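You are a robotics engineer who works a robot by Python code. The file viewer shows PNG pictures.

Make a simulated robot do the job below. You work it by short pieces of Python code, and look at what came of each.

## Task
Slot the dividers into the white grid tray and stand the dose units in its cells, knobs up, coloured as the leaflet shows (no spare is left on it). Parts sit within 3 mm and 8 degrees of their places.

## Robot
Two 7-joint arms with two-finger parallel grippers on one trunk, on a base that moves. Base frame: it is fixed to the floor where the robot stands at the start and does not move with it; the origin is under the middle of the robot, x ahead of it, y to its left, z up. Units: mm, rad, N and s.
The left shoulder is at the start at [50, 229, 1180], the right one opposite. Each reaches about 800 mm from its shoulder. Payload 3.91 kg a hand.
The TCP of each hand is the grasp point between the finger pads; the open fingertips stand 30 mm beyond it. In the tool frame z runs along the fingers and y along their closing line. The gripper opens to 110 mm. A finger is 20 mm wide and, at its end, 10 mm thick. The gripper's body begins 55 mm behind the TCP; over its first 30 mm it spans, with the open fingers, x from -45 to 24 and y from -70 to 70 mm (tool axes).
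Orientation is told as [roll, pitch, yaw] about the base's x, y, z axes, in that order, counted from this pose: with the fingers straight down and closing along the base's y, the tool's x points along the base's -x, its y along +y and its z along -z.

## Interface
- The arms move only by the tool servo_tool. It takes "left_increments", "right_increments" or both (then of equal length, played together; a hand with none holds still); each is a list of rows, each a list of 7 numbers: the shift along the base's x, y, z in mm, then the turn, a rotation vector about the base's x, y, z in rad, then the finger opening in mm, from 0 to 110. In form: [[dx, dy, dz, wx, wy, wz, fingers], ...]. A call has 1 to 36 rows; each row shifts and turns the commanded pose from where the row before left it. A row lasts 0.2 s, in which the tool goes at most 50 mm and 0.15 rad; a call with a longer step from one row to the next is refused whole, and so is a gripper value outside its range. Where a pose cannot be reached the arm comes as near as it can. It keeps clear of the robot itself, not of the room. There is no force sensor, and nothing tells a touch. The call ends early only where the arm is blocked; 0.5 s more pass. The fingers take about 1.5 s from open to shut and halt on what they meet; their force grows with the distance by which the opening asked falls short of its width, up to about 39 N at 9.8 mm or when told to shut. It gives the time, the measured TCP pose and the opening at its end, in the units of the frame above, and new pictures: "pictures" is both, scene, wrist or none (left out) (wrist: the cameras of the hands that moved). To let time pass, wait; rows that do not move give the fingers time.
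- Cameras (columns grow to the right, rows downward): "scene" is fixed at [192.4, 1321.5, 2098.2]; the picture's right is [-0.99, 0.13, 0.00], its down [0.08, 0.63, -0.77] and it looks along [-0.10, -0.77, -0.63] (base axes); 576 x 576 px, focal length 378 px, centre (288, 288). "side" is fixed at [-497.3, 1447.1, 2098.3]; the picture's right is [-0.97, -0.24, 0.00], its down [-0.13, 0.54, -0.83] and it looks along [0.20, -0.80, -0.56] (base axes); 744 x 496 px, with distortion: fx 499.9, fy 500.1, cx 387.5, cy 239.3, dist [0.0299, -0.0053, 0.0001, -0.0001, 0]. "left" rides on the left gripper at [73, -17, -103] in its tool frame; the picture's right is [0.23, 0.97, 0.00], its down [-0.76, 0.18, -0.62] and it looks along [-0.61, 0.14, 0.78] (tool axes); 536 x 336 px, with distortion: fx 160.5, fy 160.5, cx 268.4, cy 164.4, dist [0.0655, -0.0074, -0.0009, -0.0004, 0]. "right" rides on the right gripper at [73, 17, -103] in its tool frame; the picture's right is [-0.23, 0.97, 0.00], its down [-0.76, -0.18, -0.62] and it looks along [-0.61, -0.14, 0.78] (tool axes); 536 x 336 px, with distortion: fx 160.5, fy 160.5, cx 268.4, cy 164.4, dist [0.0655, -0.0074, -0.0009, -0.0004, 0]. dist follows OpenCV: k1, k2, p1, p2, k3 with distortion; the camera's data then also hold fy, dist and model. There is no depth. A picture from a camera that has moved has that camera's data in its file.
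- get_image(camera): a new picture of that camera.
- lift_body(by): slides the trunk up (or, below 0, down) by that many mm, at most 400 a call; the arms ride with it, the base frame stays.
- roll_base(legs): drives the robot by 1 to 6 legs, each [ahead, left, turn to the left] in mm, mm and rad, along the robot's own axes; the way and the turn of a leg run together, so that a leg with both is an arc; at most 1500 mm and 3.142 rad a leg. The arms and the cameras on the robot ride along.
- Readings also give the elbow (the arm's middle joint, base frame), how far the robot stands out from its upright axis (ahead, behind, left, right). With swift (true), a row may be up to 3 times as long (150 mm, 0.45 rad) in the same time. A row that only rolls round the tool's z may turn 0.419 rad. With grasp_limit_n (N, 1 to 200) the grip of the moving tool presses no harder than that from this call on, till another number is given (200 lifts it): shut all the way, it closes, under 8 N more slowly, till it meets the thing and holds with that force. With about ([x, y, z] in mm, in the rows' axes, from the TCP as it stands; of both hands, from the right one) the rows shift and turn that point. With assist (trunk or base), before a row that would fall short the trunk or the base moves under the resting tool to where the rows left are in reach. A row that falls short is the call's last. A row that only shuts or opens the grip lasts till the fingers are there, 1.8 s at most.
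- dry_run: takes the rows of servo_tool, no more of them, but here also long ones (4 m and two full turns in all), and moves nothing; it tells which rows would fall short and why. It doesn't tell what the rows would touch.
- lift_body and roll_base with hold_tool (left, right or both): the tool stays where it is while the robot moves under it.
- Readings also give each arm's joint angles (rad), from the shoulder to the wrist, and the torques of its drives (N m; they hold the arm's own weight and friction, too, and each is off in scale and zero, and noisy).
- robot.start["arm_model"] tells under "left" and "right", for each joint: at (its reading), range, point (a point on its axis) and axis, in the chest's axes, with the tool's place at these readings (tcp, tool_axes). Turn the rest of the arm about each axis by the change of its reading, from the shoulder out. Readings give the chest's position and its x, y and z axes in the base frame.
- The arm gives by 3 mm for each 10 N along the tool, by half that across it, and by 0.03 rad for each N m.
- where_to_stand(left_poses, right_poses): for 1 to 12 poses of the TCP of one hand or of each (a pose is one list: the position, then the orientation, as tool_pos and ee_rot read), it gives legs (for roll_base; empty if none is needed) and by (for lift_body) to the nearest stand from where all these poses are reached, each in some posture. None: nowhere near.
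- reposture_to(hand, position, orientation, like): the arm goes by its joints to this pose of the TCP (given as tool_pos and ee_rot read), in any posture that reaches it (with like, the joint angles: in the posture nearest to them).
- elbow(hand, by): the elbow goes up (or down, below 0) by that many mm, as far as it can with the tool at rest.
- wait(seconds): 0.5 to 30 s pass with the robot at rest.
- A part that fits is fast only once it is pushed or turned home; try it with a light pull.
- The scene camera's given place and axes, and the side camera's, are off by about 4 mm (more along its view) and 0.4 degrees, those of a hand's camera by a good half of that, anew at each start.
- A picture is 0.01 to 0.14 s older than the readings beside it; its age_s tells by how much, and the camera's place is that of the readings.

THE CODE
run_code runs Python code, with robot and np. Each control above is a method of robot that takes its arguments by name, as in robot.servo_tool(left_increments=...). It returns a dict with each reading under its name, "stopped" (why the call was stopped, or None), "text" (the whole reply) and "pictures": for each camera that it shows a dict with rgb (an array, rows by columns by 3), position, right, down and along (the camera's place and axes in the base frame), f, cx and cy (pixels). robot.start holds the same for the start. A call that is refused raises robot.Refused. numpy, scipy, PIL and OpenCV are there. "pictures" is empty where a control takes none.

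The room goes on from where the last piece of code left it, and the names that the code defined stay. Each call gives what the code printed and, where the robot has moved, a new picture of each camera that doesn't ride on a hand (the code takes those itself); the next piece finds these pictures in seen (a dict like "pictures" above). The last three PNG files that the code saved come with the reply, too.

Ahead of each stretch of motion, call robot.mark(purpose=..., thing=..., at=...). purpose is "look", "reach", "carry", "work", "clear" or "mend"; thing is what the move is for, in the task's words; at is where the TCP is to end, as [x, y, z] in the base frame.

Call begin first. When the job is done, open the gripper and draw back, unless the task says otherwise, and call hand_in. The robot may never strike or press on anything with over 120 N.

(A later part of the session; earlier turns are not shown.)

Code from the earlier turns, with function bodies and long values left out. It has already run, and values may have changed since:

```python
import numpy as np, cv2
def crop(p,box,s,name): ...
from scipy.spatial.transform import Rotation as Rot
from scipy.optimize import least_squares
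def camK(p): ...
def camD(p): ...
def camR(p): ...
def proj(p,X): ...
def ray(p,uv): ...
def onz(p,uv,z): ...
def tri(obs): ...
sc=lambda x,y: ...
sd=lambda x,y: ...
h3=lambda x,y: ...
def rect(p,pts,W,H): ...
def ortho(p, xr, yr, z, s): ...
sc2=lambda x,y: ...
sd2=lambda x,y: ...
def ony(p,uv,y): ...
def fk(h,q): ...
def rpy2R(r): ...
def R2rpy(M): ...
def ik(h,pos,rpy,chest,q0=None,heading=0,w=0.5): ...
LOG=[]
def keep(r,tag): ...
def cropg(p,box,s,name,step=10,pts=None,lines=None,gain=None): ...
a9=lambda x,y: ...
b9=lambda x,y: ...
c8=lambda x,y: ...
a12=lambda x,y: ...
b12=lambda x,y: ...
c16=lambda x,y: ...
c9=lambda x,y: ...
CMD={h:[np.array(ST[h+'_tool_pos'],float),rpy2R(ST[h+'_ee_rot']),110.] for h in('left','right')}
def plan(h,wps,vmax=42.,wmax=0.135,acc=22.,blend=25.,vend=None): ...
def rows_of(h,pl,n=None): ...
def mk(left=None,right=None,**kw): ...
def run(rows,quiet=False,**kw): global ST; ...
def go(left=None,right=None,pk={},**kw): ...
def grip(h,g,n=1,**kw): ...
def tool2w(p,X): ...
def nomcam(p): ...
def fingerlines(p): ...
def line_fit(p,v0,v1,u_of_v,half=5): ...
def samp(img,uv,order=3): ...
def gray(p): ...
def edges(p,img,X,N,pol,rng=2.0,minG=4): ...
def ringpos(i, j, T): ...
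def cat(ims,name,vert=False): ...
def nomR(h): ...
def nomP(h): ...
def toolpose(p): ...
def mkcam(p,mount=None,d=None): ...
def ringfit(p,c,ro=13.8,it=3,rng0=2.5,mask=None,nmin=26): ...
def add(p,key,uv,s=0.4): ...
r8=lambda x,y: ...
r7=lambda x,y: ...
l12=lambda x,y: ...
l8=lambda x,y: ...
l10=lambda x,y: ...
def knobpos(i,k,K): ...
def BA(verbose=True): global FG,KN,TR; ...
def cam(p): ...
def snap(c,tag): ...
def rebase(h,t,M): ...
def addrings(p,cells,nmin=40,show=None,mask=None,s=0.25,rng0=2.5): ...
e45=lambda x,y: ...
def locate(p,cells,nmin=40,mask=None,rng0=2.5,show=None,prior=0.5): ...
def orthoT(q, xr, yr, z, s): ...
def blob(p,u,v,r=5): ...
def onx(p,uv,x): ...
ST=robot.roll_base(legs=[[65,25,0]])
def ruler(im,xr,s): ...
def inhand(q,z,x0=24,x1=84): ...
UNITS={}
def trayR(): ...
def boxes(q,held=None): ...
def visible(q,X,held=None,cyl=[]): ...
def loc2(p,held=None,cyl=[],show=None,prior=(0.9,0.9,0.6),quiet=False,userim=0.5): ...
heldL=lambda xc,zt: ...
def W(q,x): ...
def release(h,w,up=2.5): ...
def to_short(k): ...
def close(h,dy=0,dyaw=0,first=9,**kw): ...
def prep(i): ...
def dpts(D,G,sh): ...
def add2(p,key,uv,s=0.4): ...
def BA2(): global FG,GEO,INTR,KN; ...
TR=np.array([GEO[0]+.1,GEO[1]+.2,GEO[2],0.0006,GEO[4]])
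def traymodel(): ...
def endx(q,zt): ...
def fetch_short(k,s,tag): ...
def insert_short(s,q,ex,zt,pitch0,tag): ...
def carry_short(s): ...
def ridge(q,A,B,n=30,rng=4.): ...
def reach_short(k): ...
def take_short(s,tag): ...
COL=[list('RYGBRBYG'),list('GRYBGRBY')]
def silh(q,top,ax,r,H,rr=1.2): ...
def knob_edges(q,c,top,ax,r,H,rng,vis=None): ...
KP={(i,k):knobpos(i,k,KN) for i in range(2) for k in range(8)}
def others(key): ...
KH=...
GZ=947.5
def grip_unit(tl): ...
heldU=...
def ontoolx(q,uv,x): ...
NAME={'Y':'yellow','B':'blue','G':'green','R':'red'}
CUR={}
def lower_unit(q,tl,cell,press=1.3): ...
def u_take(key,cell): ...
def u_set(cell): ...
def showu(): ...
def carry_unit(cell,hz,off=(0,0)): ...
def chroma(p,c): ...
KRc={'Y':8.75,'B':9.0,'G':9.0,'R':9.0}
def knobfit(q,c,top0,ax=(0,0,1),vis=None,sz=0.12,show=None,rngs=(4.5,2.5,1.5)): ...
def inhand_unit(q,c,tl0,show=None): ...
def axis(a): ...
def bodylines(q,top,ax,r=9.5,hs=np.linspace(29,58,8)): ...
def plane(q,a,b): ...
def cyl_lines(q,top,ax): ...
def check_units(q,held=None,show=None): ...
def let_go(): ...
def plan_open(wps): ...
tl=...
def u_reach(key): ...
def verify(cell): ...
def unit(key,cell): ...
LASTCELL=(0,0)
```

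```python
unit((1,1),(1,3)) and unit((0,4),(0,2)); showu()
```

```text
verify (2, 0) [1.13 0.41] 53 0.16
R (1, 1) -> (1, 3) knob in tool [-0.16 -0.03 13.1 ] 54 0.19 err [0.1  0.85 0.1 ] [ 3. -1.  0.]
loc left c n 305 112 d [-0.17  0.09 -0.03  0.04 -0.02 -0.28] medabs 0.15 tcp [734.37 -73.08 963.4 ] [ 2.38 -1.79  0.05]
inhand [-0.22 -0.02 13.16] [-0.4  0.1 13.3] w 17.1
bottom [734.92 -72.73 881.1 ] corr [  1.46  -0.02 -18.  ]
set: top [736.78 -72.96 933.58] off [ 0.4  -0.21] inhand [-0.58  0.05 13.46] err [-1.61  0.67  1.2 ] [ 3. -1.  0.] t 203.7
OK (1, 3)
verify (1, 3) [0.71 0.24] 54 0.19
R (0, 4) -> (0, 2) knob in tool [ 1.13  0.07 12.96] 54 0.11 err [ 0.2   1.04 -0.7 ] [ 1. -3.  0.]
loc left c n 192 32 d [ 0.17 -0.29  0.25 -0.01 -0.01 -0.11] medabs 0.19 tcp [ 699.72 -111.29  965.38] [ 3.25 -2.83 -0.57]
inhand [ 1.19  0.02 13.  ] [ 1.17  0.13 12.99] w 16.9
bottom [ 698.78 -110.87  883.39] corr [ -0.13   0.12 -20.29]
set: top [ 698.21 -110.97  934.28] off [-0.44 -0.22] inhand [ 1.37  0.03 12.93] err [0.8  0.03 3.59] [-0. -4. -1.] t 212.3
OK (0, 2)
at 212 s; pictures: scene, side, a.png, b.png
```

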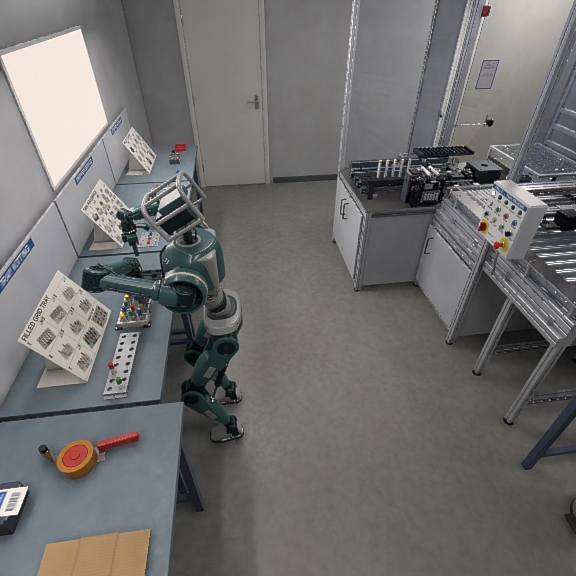

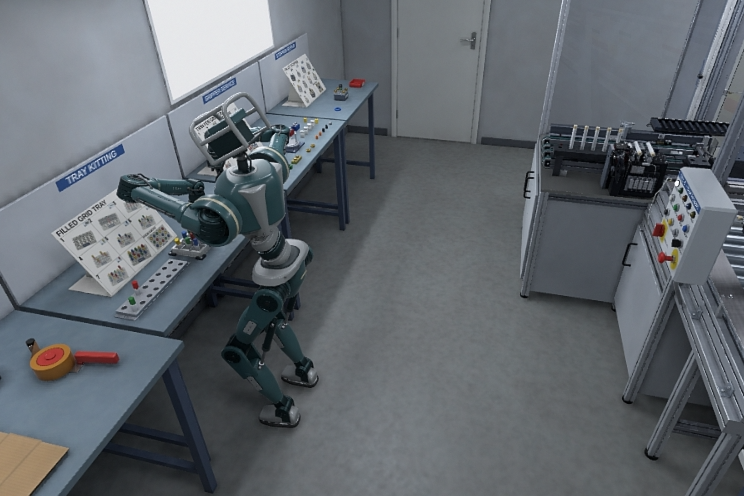

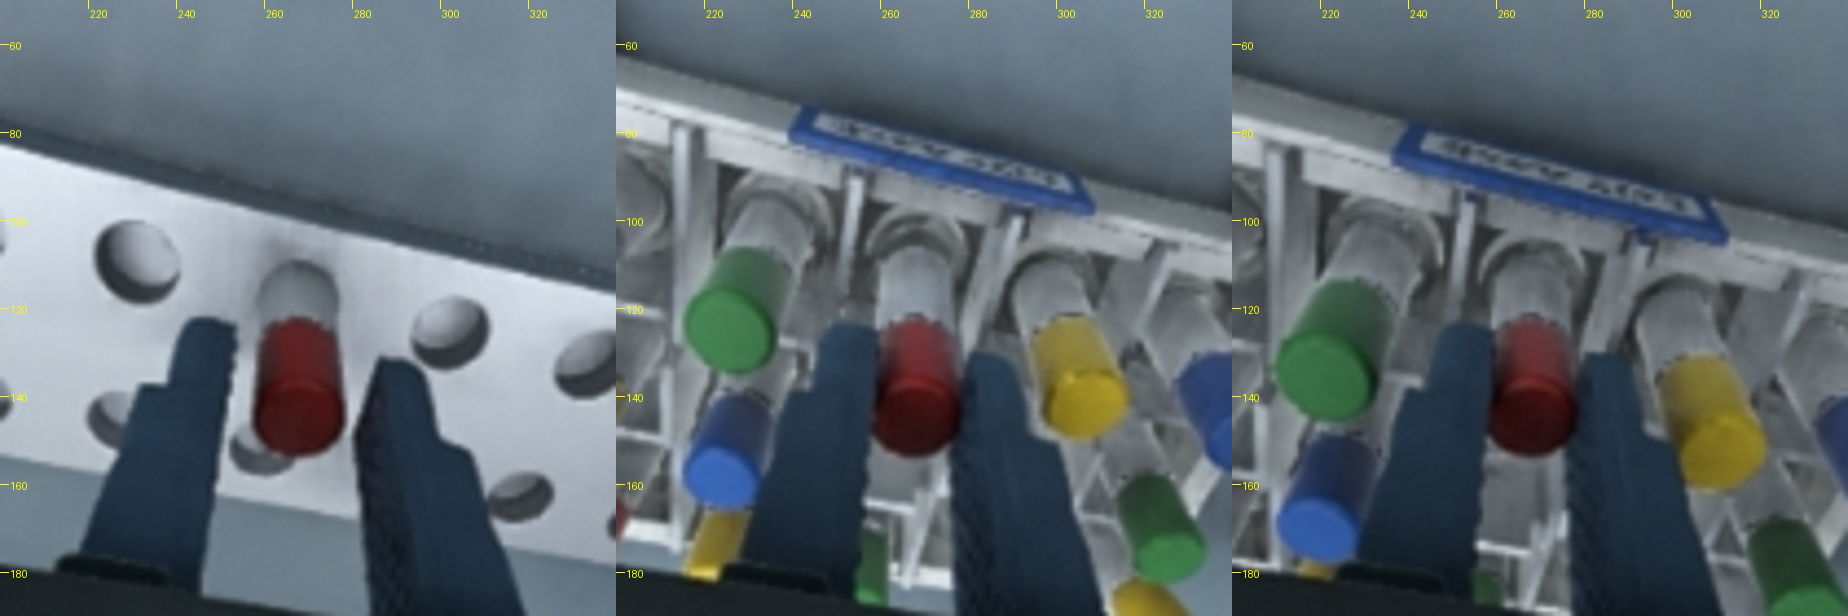

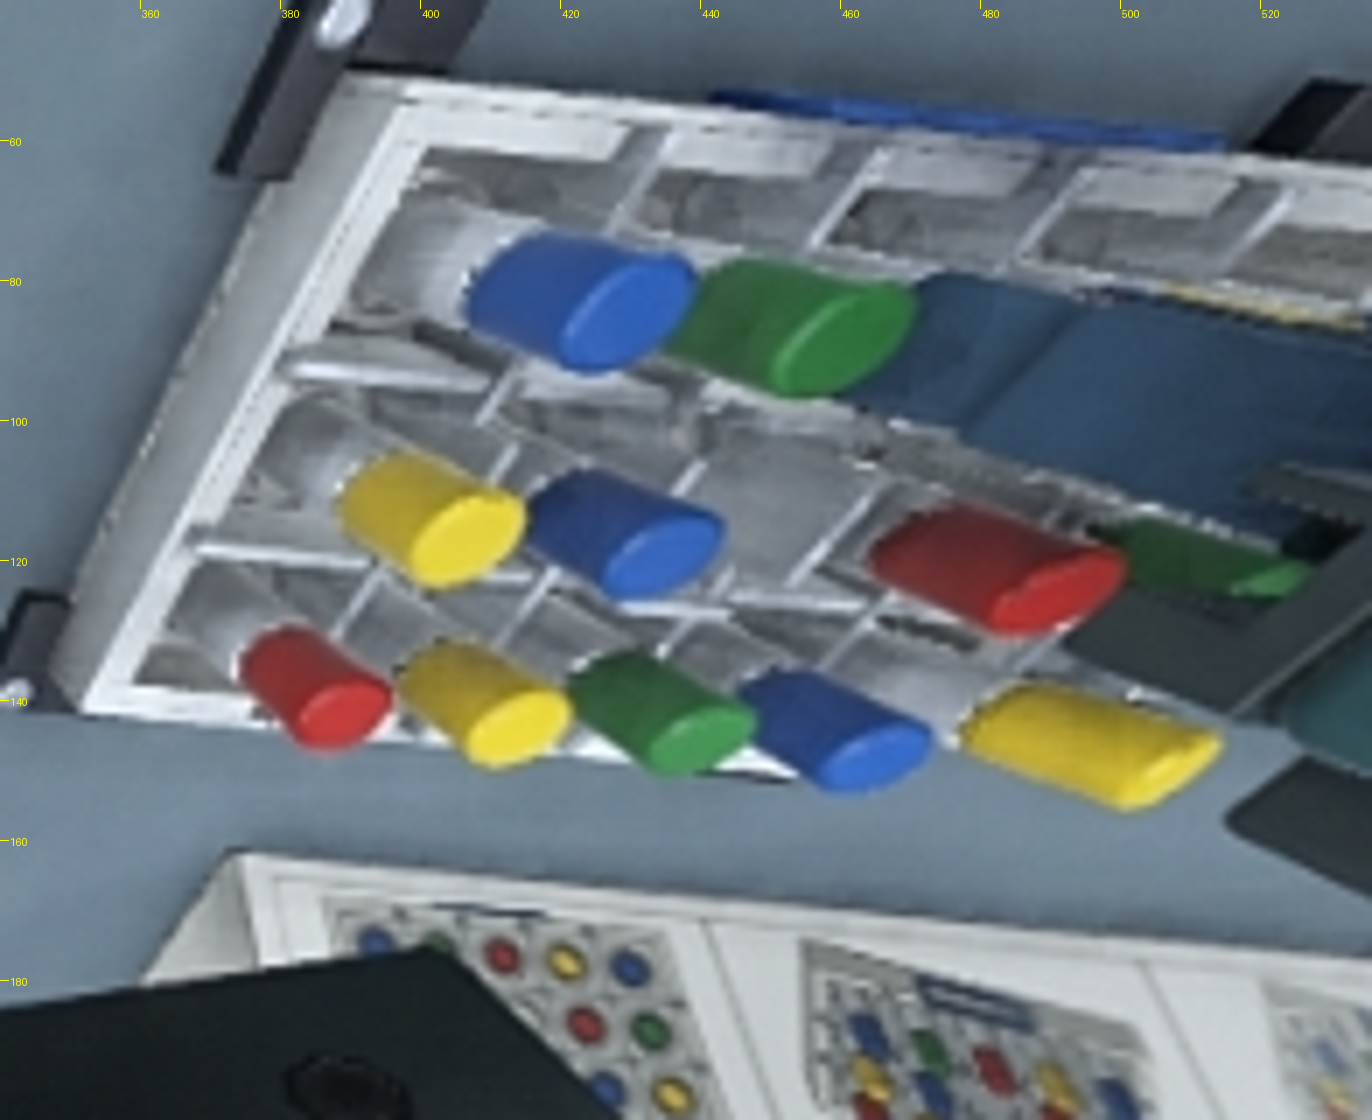

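```python
print(CMD)
x,y=CMD['left'][0][:2]
rows=plan_open([dict(p=[x,y,1000],v=26,b=20), dict(p=[745,40,1100],v=44)])
print(np.round(np.array(rows),2) if not isinstance(rows,(tuple,dict)) else rows)
```

```text
{'left': [array([ 699.1 , -110.33,  943.21]), array([[-1., -0., -0.],
       [ 0.,  1.,  0.],
       [-0., -0., -1.]]), 9.0], 'right': [array([ 745., -375., 1050.]), array([[-0.94, -0.34,  0.  ],
       [-0.34,  0.94, -0.  ],
       [-0.  ,  0.  , -1.  ]]), 20.0]}
{'left_increments': [[0.0, 0.0, 14.784432539562886, 0.0, 0.0, 0.0, 27.0], [0.04964216686892087, 0.16259277944119788, 25.90464159437272, 0.0, 0.0, 0.0, 27.0], [5.548012569677212, 18.17138213290815, 28.29663260052064, 0.0, 0.0, 0.0, 27.0], [10.749701813904494, 35.20845294094779, 23.420676075961183, 0.0, 0.0, 0.0, 27.0], [10.74970181390438, 35.20845294094786, 23.420676075961183, 0.0, 0.0, 0.0, 27.0], [9.87194842250642, 32.33355096600958, 21.508290206065112, 0.0, 0.0, 0.0, 27.0], [6.321989978670672, 20.706387071059037, 13.773896430727063, 0.0, 0.0, 0.0, 27.0], [2.607344422568076, 8.539824172991121, 5.680694236601312, 0.0, 0.0, 0.0, 27.0]]}
at 212 s; pictures: none, as the robot has not moved
```

```python
ok=let_go()
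print(ok, ST['left_grip_width'])
if ok:
    L=rows['left_increments']
    for k,g in zip(range(3,len(L)),[34,44,54,60,60]): L[k][6]=float(g)
    robot.mark(purpose='clear',thing='red dose unit',at=[745,40,1100])
    run({'left_increments':L})
pl=snap('left','final_l'); pr=snap('right','final_r')
from PIL import Image
Image.fromarray(pl['rgb']).resize((1608,1008),Image.LANCZOS).save('fl.png')
Image.fromarray(pr['rgb']).resize((1608,1008),Image.LANCZOS).save('fr.png')
```

```text
True 27.3
left t 215.4 n 8 tcp [745.9, 39.4, 1100.7] [0.001, 0.0, 0.001] err [ 0.9 -0.6  0.7] [1. 0. 1.] w 60.2 q [2.133, 0.559, -1.805, 2.042, -1.112, 1.435, -1.747] elb [677.9, 332.9, 1322.2] chest [391.8, -45.5, 1179.6]
at 215 s; pictures: scene, side, fl.png, fr.png
```

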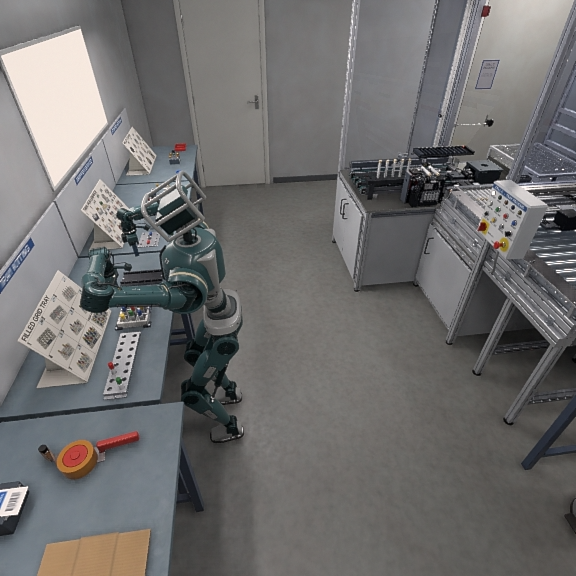

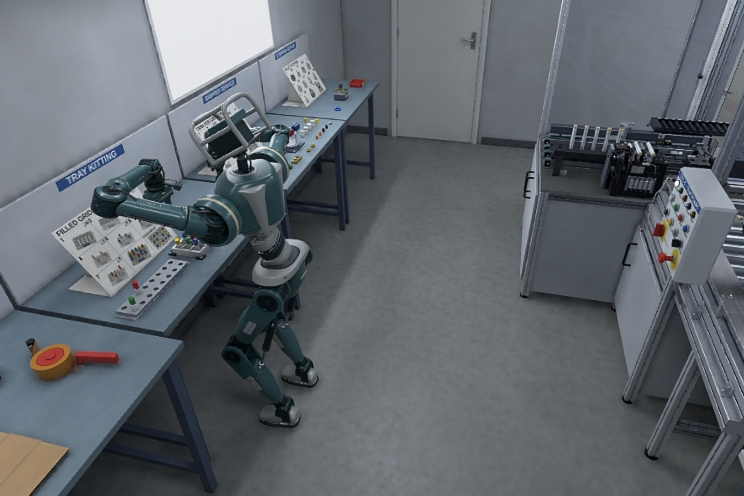

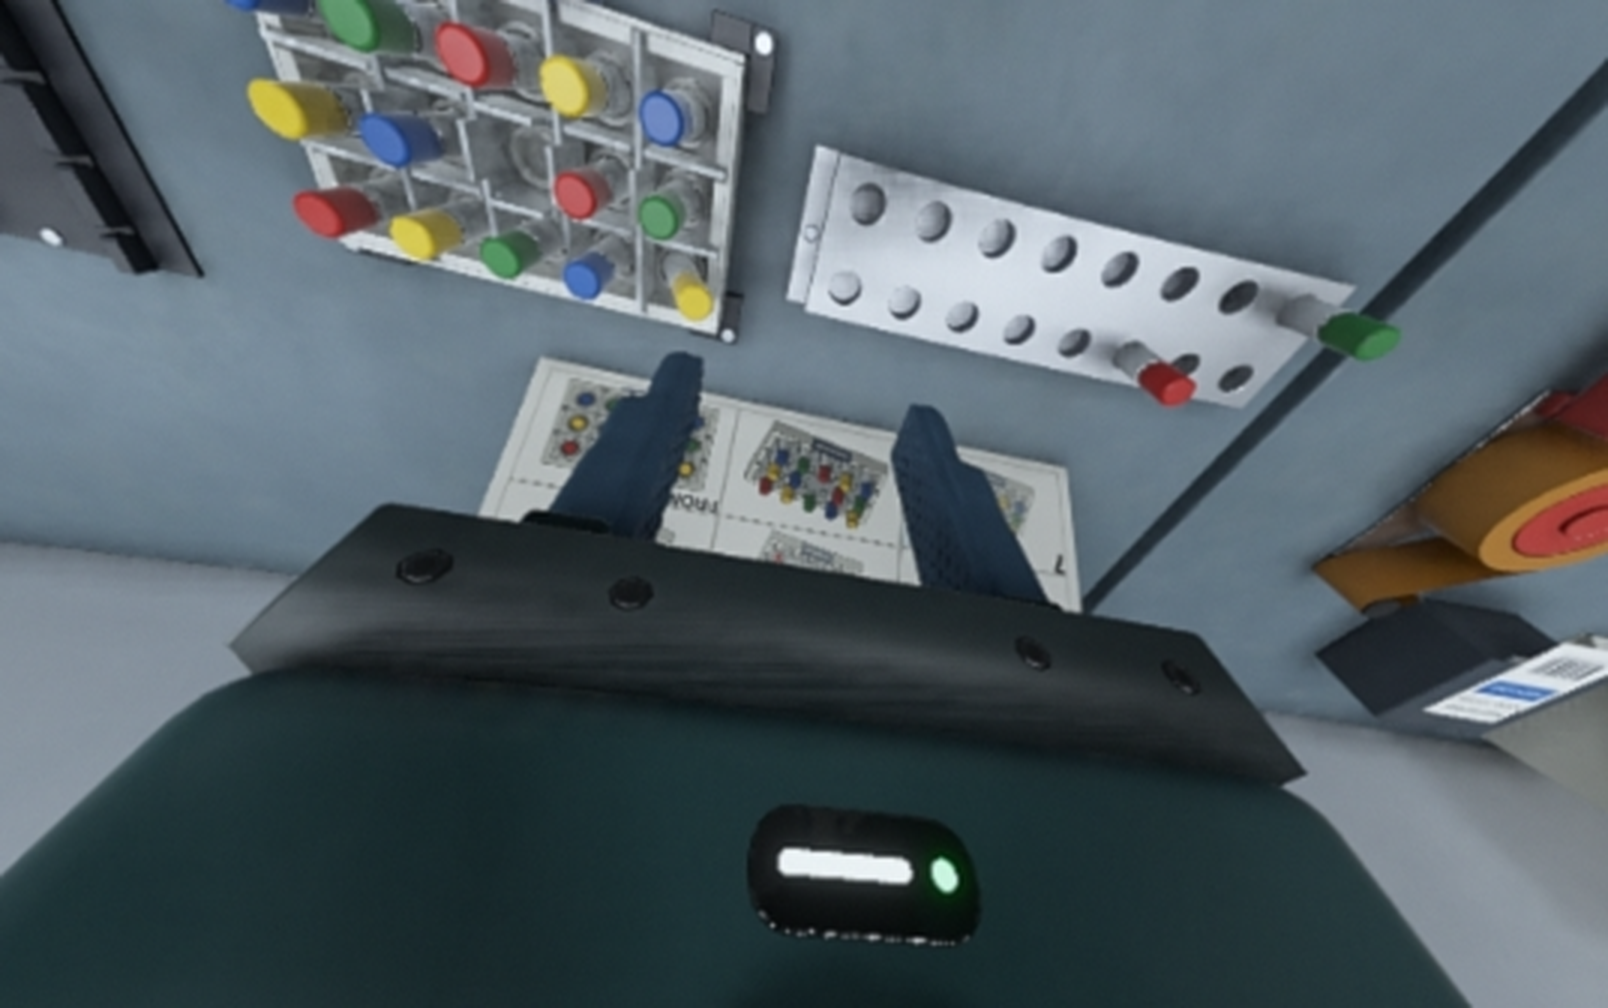

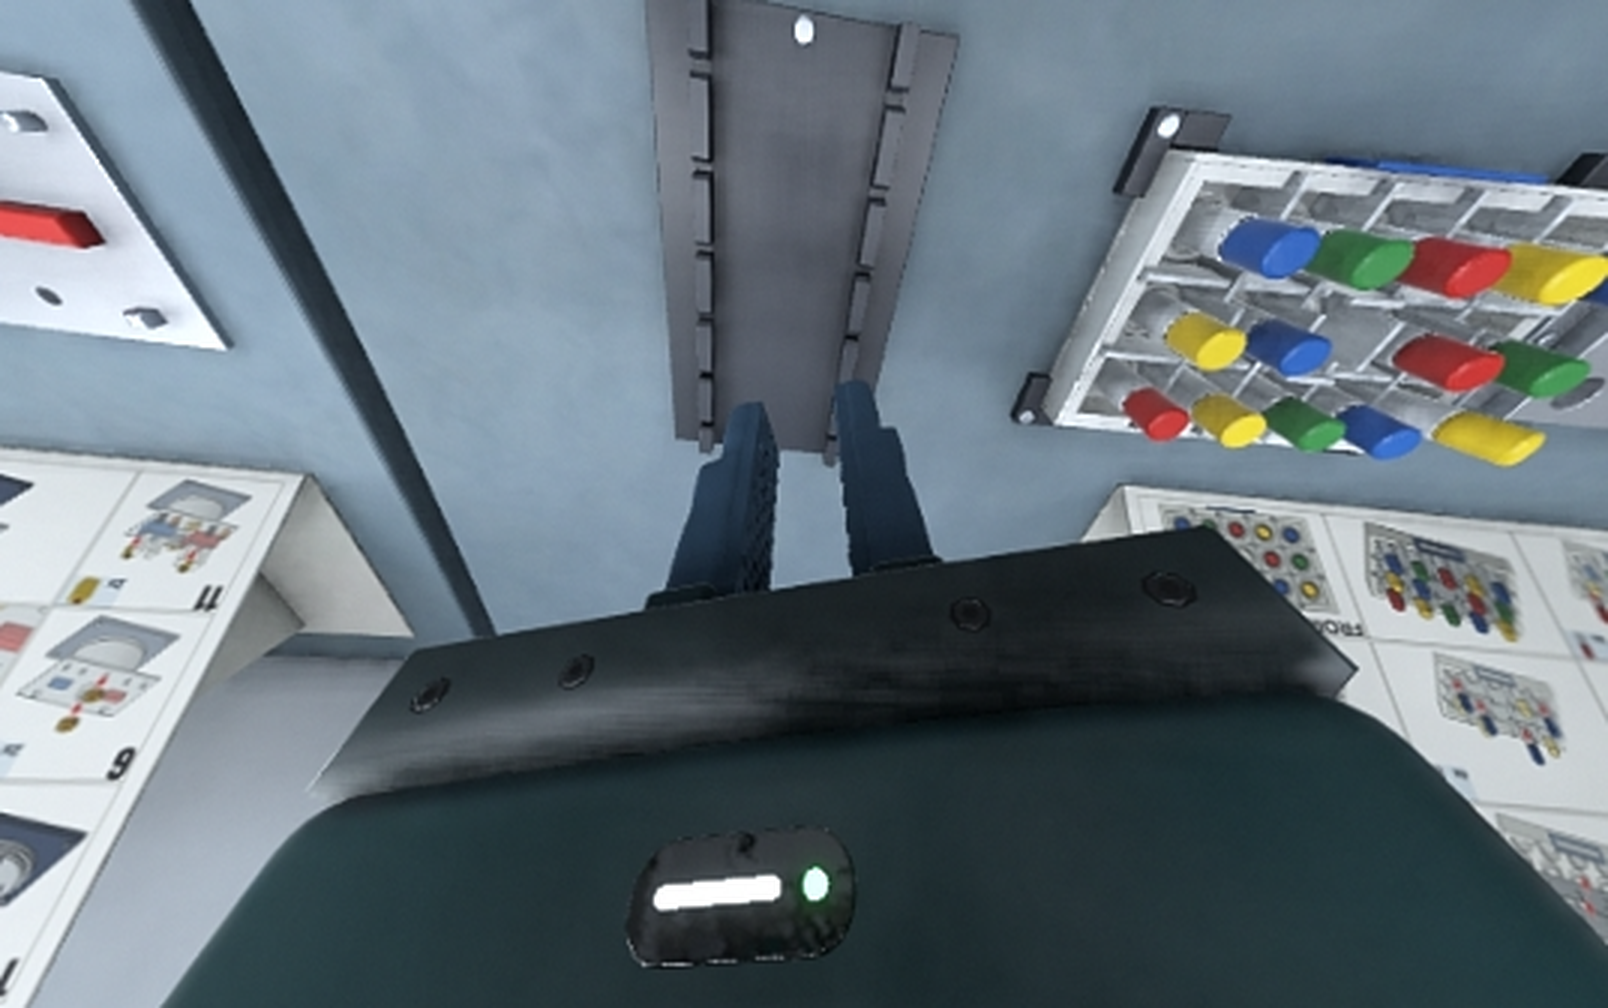

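```python
ql=loc2(pl); qr=loc2(pr)
print('left'); check_units(ql); print('right'); check_units(qr)
t0=np.r_[ringpos(2,4,TR)[:2],933.4]; b0=ringpos(2,4,TR)
print(t0,proj(ql,t0),proj(qr,t0))
def circ(c,r,n=40):
    a=np.linspace(0,2*np.pi,n); return np.c_[c[0]+r*np.cos(a),c[1]+r*np.sin(a),np.full(n,c[2])]
a=cropg(ql,(195,60,255,120),14,None,lines=[proj(ql,circ(t0,7.5)),proj(ql,circ(b0,8))])
a2=cropg(ql,(195,60,255,120),14,None)
cat([a,a2],'a.png')
b=cropg(qr,(440,110,530,170),10,None,lines=[proj(qr,circ(t0,7.5)),proj(qr,circ(b0,8))])
b2=cropg(qr,(440,110,530,170),10,None)
cat([b,b2],'b.png')
print([(p['id'],p['cam'],p['tag'],np.round(p['tcp'])) for p in LOG[-60:]])
```

```text
loc left final_l n 295 91 d [-0.73 -0.48 -0.47  0.02  0.06 -0.24] medabs 0.1 tcp [ 745.74   38.75 1100.14] [ 0.1  -0.3   0.53]
loc right final_r n 258 26 d [ 0.25 -0.11 -0.23 -0.04  0.01 -0.04] medabs 0.17 tcp [ 743.55 -373.65 1048.78] [ -2.    -1.37 352.13]
left
(2, 1) Y [ 0.49 -0.7 ] 54 0.1
(1, 0) Y [ 0.25 -0.79] 48 0.11
(0, 3) Y [ 0.   -1.21] 49 0.29
(2, 3) B [ 0.24 -0.07] 54 0.2
(1, 1) B [ 0.12 -0.6 ] 51 0.27
(0, 4) B [ 0.73 -0.47] 43 0.23
(2, 2) G [-0.43 -0.39] 54 0.27
(1, 4) G [ 0.36 -1.04] 52 0.2
(0, 1) G [ 0.01 -1.7 ] 27 0.45
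(2, 0) R [ 0.88 -0.45] 52 0.18
(1, 3) R [ 0.53 -0.47] 50 0.22
(0, 2) R [ 0.58 -1.01] 48 0.23
right
(2, 1) Y [0.91 0.64] 49 0.1
(1, 0) Y [0.4  0.68] 54 0.1
(0, 3) Y [0.12 0.69] 30 0.1
(2, 3) B [0.53 0.74] 21 0.11
(1, 1) B [0.17 0.29] 46 0.12
(0, 0) B [-0.71  0.4 ] 54 0.28
(2, 2) G [-0.06  0.8 ] 37 0.22
(1, 4) G [ 0.24 -0.08] 40 0.21
(0, 1) G [0.79 0.51] 43 0.43
(2, 0) R [1.26 0.45] 53 0.18
(1, 3) R [0.78 0.24] 54 0.25
(0, 2) R [0.7  0.44] 42 0.18
[774.11 -34.76 933.4 ] [[219.06 100.22]] [[491.47 150.53]]
[(77, 'left', 'c', array([774., -71., 963.])), (78, 'left', 'd', array([772., -71., 946.])), (79, 'left', 'a', array([714., 190., 947.])), (80, 'left', 'b', array([714., 190., 947.])), (81, 'left', 'c', array([ 739., -147.,  964.])), (82, 'left', 'd', array([ 737., -149.,  946.])), (83, 'right', 'chk', array([ 744., -373., 1048.])), (84, 'left', 'a', array([715., 269., 948.])), (85, 'left', 'b', array([715., 269., 948.])), (86, 'left', 'c', array([ 698., -186.,  965.])), (87, 'left', 'd', array([ 700., -186.,  946.])), (88, 'left', 'a', array([761., 309., 948.])), (89, 'left', 'b', array([761., 309., 948.])), (90, 'left', 'c', array([698., -35., 964.])), (91, 'left', 'd', array([699., -33., 947.])), (92, 'right', 'chk', array([ 744., -373., 1048.])), (93, 'left', 'm0', array([741., -45., 966.])), (94, 'right', 'm0', array([ 744., -373., 1048.])), (95, 'left', 'm1', array([725., -68., 937.])), (96, 'right', 'm1', array([ 744., -373., 1048.])), (97, 'left', 'm2', array([ 702., -186.,  968.])), (98, 'right', 'm2', array([ 744., -373., 1048.])), (99, 'left', 'c', array([ 702., -186.,  968.])), (100, 'left', 'd', array([ 700., -186.,  948.])), (101, 'right', 'chk', array([ 744., -373., 1048.])), (102, 'right', 'v', array([ 744., -373., 1048.])), (103, 'left', 'a', array([757.,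  71., 946.])), (104, 'left', 'b', array([759.,  69., 948.])), (105, 'left', 'c', array([ 777., -110.,  964.])), (106, 'left', 'd', array([ 773., -110.,  946.])), (107, 'right', 'v', array([ 744., -373., 1048.])), (108, 'left', 'a', array([715., 152., 948.])), (109, 'left', 'b', array([714., 149., 948.])), (110, 'left', 'c', array([739., -33., 964.])), (111, 'left', 'd', array([736., -35., 948.])), (112, 'right', 'chk', array([ 744., -373., 1048.])), (113, 'right', 'v', array([ 744., -373., 1048.])), (114, 'left', 'a', array([759., 230., 948.])), (115, 'left', 'b', array([759., 230., 948.])), (116, 'left', 'c', array([ 699., -147.,  963.])), (117, 'left', 'd', array([ 698., -149.,  947.])), (118, 'right', 'v', array([ 744., -373., 1048.])), (119, 'left', 'a', array([712.,  72., 948.])), (120, 'left', 'b', array([712.,  72., 949.])), (121, 'left', 'c', array([ 774., -186.,  964.])), (122, 'left', 'd', array([ 776., -186.,  947.])), (123, 'right', 'chk', array([ 744., -373., 1048.])), (124, 'right', 'v', array([ 744., -373., 1048.])), (125, 'left', 'a', array([759., 110., 948.])), (126, 'left', 'b', array([759., 110., 948.])), (127, 'left', 'c', array([734., -72., 963.])), (128, 'left', 'd', array([735., -72., 947.])), (129, 'right', 'v', array([ 744., -373., 1048.])), (130, 'left', 'a', array([713., 230., 947.])), (131, 'left', 'b', array([713., 230., 947.])), (132, 'left', 'c', array([ 699., -110.,  965.])), (133, 'left', 'd', array([ 700., -110.,  947.])), (134, 'right', 'chk', array([ 743., -373., 1049.])), (135, 'left', 'final_l', array([ 746.,   39., 1101.])), (136, 'right', 'final_r', array([ 744., -373., 1048.]))]
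at 215 s; pictures: a.png, b.png
```

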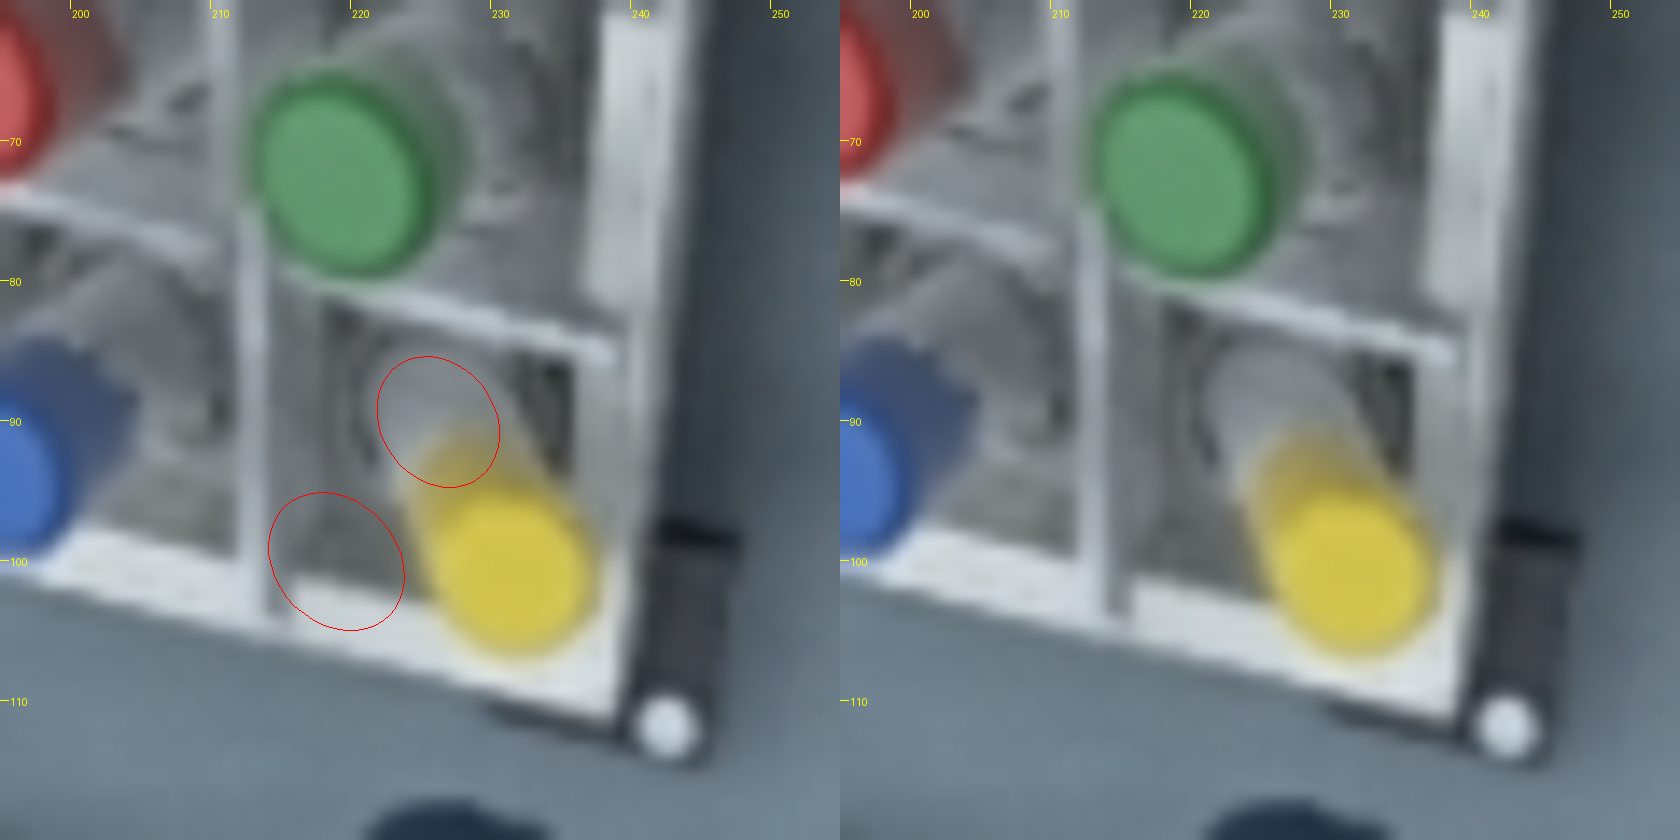

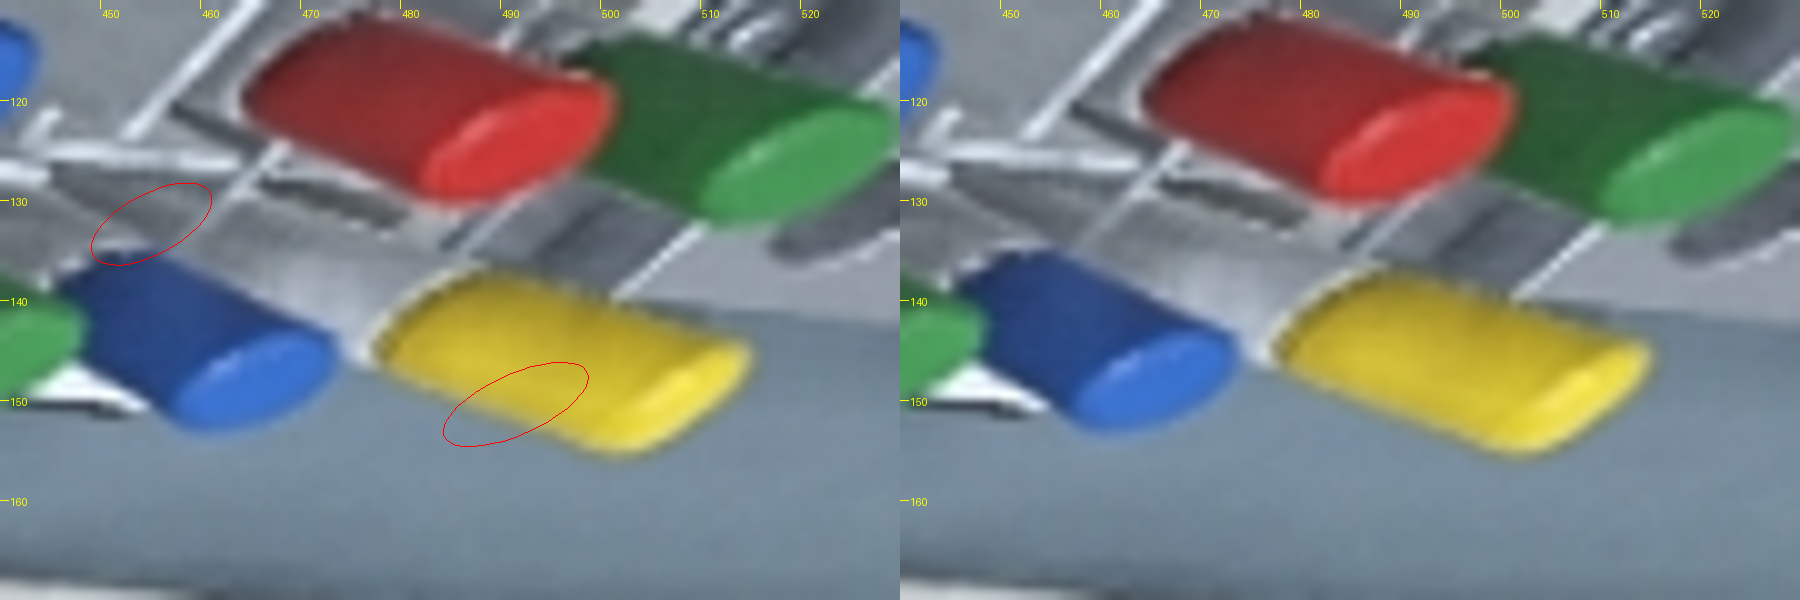

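```python
ims=[]
for p in LOG:
    if p['cam']=='right' and p['id']>=40 and abs(p['tcp'][1]+373)<3:
        im=cropg(p,(440,110,530,170),4,None,step=0)
        from PIL import ImageDraw
        ImageDraw.Draw(im).text((4,4),f"{p['id']} {p['tag']}",fill=(255,255,0)); ims.append(im)
print(len(ims))
W=4; H=(len(ims)+W-1)//W
o=Image.new('RGB',(360*W,240*H))
for k,im in enumerate(ims): o.paste(im,(360*(k%W),240*(k//W)))
o.save('a.png')
print([(p['id'],p['cam'],p['tag'],np.round(p['tcp']).tolist()) for p in LOG[40:80]])
import __main__
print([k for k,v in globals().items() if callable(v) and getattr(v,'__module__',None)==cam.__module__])
```

```text
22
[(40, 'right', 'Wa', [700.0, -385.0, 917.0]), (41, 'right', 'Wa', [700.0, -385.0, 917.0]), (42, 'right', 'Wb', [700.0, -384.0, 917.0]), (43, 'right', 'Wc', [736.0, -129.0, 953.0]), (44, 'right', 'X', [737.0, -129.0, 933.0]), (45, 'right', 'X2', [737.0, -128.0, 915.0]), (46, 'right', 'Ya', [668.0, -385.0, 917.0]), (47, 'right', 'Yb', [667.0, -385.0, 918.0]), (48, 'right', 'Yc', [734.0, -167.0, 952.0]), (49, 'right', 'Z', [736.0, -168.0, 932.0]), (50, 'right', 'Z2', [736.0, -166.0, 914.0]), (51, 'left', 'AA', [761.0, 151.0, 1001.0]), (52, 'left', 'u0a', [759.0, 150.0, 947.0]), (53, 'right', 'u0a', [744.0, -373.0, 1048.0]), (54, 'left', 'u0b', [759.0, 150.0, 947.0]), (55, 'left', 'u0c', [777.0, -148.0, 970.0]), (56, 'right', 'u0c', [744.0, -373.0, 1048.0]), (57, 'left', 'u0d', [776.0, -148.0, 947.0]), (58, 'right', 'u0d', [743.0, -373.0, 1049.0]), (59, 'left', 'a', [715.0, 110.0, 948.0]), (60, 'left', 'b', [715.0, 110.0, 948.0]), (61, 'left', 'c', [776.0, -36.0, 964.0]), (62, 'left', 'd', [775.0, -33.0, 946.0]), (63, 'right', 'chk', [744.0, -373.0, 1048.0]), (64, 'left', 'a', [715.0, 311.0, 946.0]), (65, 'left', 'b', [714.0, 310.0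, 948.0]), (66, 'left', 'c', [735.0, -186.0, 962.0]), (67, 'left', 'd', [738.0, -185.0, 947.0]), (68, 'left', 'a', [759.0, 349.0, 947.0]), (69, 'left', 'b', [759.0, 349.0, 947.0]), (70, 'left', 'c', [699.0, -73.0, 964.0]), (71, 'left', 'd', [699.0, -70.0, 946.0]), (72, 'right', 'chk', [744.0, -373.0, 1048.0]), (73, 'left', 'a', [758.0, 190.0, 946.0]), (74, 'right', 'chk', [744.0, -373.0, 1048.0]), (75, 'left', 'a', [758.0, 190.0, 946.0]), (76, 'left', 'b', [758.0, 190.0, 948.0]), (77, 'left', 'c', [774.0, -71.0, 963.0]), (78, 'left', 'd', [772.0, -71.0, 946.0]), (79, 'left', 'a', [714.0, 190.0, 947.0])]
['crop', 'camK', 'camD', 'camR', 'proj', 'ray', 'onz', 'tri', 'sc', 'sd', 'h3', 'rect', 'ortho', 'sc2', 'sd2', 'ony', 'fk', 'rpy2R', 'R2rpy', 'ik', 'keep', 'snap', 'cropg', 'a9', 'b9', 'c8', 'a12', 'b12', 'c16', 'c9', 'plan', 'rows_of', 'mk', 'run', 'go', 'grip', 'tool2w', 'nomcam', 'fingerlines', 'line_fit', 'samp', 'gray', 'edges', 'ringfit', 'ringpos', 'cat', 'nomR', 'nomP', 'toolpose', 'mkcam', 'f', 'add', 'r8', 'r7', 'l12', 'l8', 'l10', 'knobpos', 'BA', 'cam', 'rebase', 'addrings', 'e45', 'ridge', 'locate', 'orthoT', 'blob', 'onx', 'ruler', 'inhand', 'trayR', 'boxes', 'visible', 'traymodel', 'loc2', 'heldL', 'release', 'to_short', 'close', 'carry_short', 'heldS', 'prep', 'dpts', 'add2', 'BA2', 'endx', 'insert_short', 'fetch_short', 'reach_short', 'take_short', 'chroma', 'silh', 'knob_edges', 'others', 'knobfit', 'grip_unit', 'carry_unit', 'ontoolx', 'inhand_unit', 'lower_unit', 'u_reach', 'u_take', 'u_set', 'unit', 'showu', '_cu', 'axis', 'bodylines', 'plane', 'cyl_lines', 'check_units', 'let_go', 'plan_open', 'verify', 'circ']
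at 215 s; pictures: a.png
```

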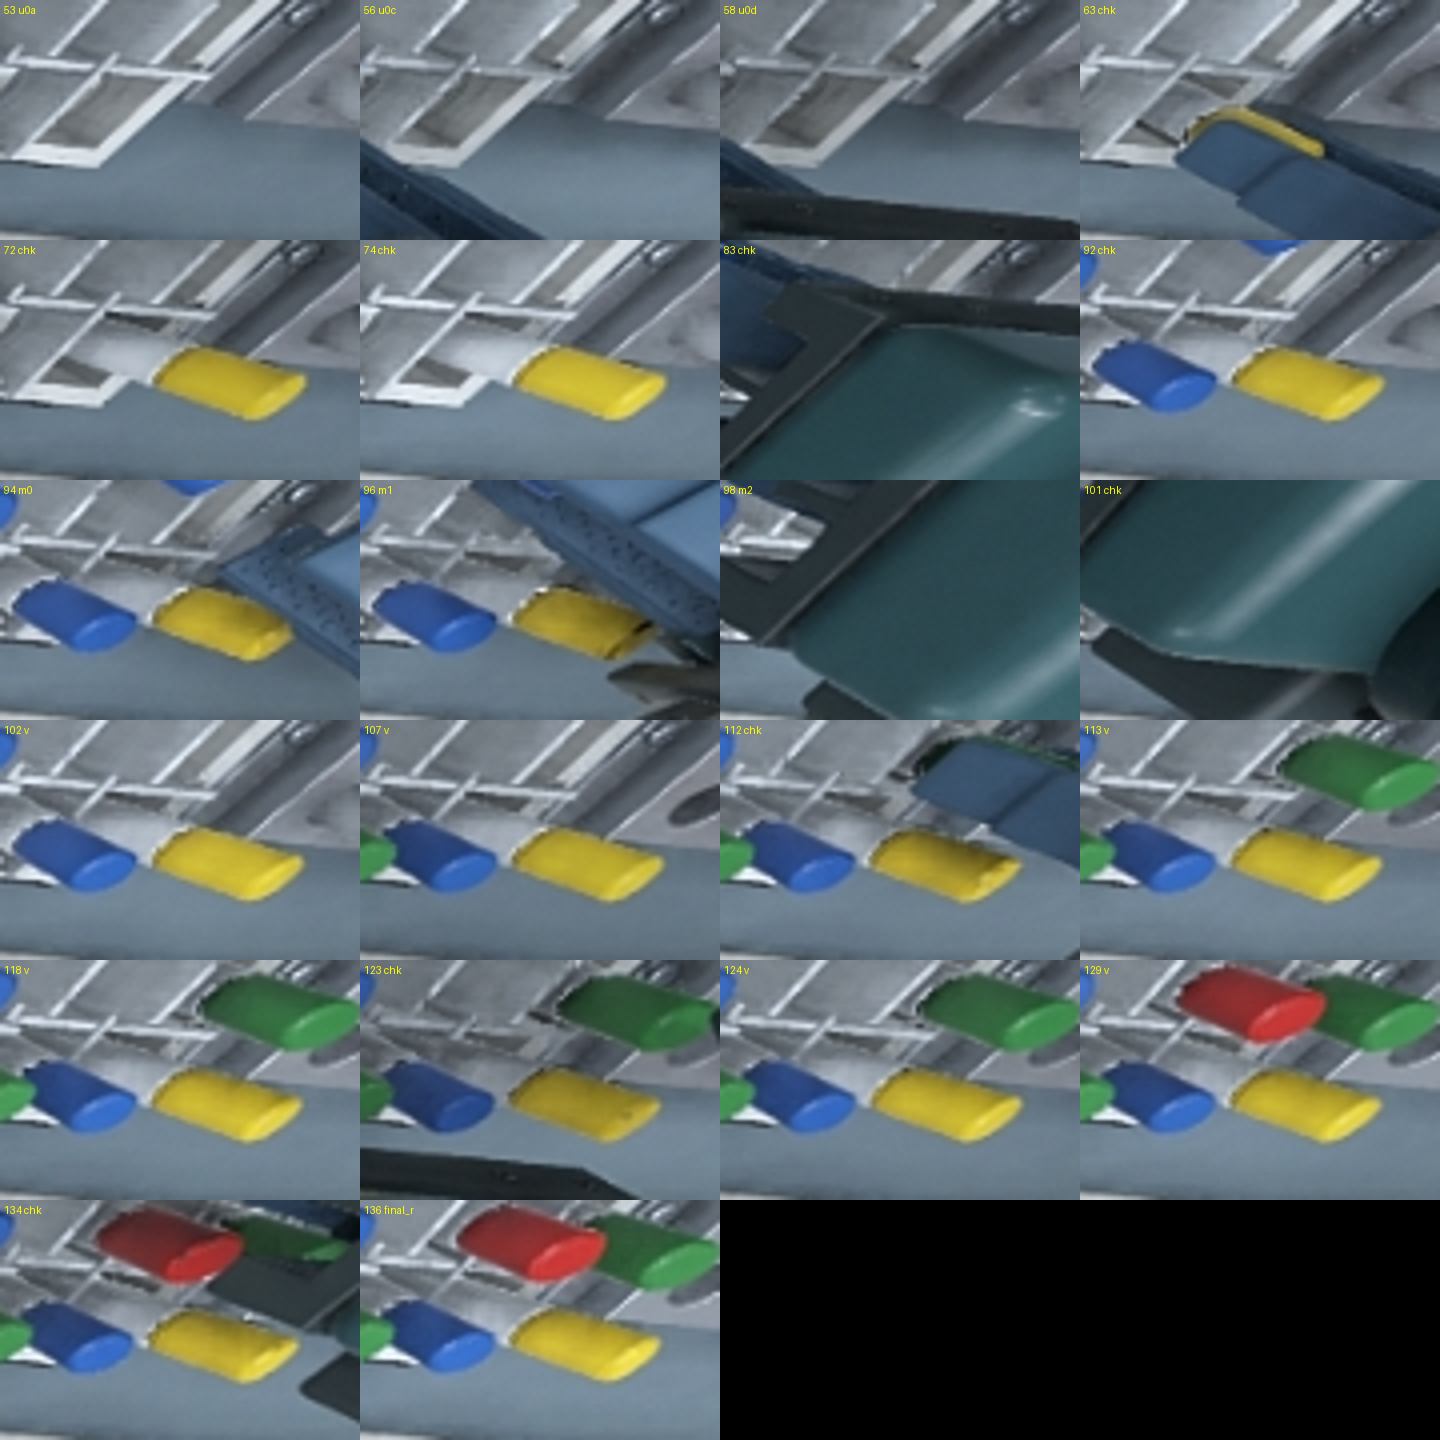

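```python
print(KRc,KH,GZ,heldU)
del UNITS[(2,4)]
top,res=tri([(ql,np.array([231.7,100.8])),(qr,np.array([507.3,149.6]))]); print(top,res)
views=[ql,qr]
for i in (72,102):
    views.append(loc2(LOG[i],quiet=True))
x=np.r_[top,0,0.3]
for rng in (3,2,1.3):
    obs=[]
    for q in views:
        a,n,ok,K=knob_edges(q,'Y',x[:3],axis(x[3:]),KRc['Y'],KH,rng,vis=None); obs.append((q,a,n,ok))
    def f(x): return np.concatenate([(((proj(q,silh(q,x[:3],axis(x[3:]),KRc['Y'],KH)[0])-a)*n).sum(1))[ok]*(1 if k<1 else .6) for k,(q,a,n,ok) in enumerate(obs)])
    r=least_squares(f,x,loss='soft_l1',f_scale=.4); x=r.x
    print(x,np.median(np.abs(r.fun)),[o[3].sum() for o in obs])
YT=x[:3].copy(); YA=axis(x[3:]); print('tilt',np.degrees(np.arccos(YA[2])),'bottom',YT-69*YA,'ring',ringpos(2,4,TR))
cat([cropg(ql,(205,70,255,120),16,None,lines=cyl_lines(ql,YT,YA),pts=obs[0][1][obs[0][3]]),cropg(views[2],(445,115,525,165),12,None,lines=cyl_lines(views[2],YT,YA),pts=obs[2][1][obs[2][3]])],'a.png')
```

```text
{'Y': 8.75, 'B': 9.0, 'G': 9.0, 'R': 9.0} 25.699580093108356 947.5 [([0, 0, 48], [11.5, 11.5, 40])]
[770.29 -15.26 933.32] [array([-0. ,  0.1]), array([ 0. , -0.1])]
[770.47 -15.07 934.71  -0.07   0.28] 0.1275927949311484 [np.int64(51), np.int64(54), np.int64(54), np.int64(54)]
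[770.39 -15.03 934.7   -0.07   0.29] 0.13763480330234368 [np.int64(51), np.int64(54), np.int64(54), np.int64(54)]
[770.39 -15.03 934.7   -0.07   0.29] 0.12077303851932586 [np.int64(51), np.int64(54), np.int64(54), np.int64(54)]
tilt 16.392626167339746 bottom [774.99 -33.95 868.51] ring [774.11 -34.76 875.36]
at 215 s; pictures: a.png
```

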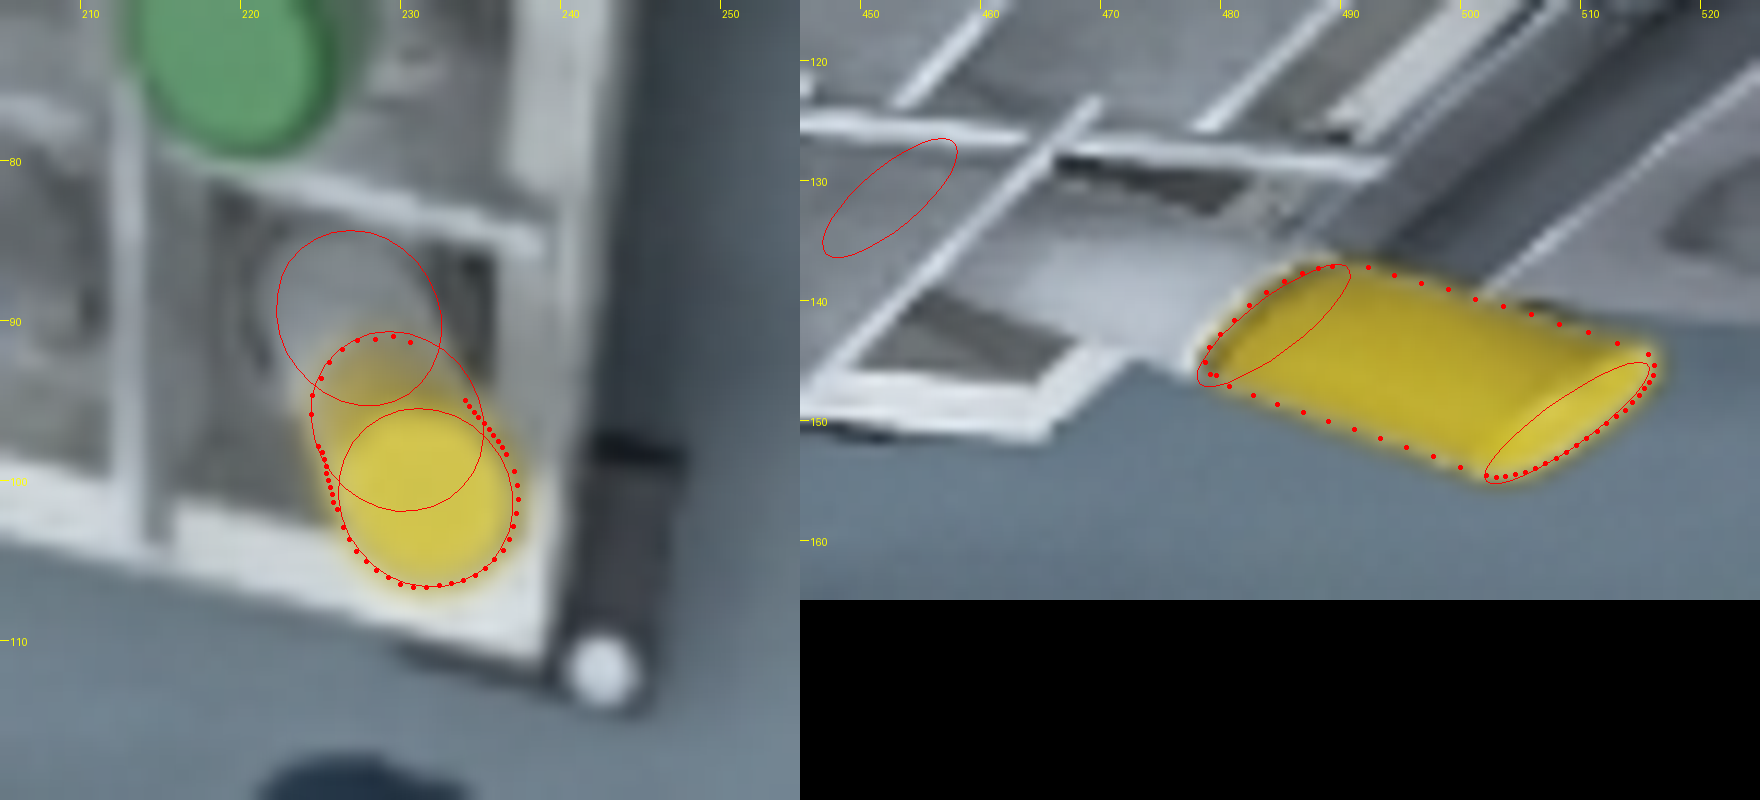

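```python
rv=np.cross([0,0,1.],YA); rv*=np.arccos(YA[2])/np.linalg.norm(rv)
Mt=Rot.from_rotvec(rv).as_matrix()@rpy2R([0,0,0]); rpyt=R2rpy(Mt); print(rpyt,Mt[:,2])
G_=YT+13.5*YA+[-.5,-.4,0]; P_=G_+60*YA
rows=mk(left=[dict(p=P_,rpy=rpyt,g=30,v=40,b=25),dict(p=G_,v=20)])
print(np.round(np.array(rows['left_increments']),2))
d=robot.dry_run(**rows)['text']; print(d)
if 'every row' in d:
    robot.mark(purpose='mend',thing='yellow dose unit',at=[float(v) for v in G_]); run(rows)
    La=snap('left','ya'); q=cam(La); Ra=snap('right','ya'); qr2=loc2(Ra,quiet=True)
    top,n,e=knobfit(q,'Y',YT,ax=YA,vis=lambda X:visible(q,X),sz=1.0)
    print('top',top,n,e,'tool',None if top is None else (top-q['tcp'])@q['M'],'prior in tool',(YT-q['tcp'])@q['M'])
    cat([cropg(q,(200,50,340,190),6,None,step=20,lines=cyl_lines(q,YT,YA)),cropg(qr2,(430,100,536,190),8,None,step=20,lines=cyl_lines(qr2,YT,YA))],'a.png')
```

```text
[-0.28 -0.07  0.01] [ 0.07 -0.27 -0.96]
[[  2.65  -4.68 -12.59  -0.04  -0.01   0.    56.02]
 [  6.34 -11.19 -30.08  -0.09  -0.02   0.    46.5 ]
 [  7.27 -12.89 -34.71  -0.1   -0.02  -0.    35.62]
 [  4.18  -9.32 -27.82  -0.05  -0.01   0.    30.59]
 [  1.64  -5.81 -19.77  -0.01  -0.    -0.    30.  ]
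 [  1.25  -5.15 -18.01   0.     0.     0.    30.  ]
 [  0.65  -2.68  -9.37   0.     0.     0.    30.  ]]
every row is in reach
left t 217.1 n 7 tcp [768.2, -10.7, 946.6] [-0.274, -0.067, 0.009] err [-0.79  1.03 -1.05] [ 4.41 -0.22 -0.06] w 30.7 q [1.777, 0.522, -1.972, 2.059, -1.606, 0.946, -1.616] elb [714.7, 321.5, 1230.5] chest [392.8, -44.7, 1181.1]
top [770.13 -14.13 933.66] 45 0.16186667758608764 tool [-0.45  0.01 13.26] prior in tool [-0.77 -1.13 12.52]
at 217 s; pictures: scene, side, a.png
```

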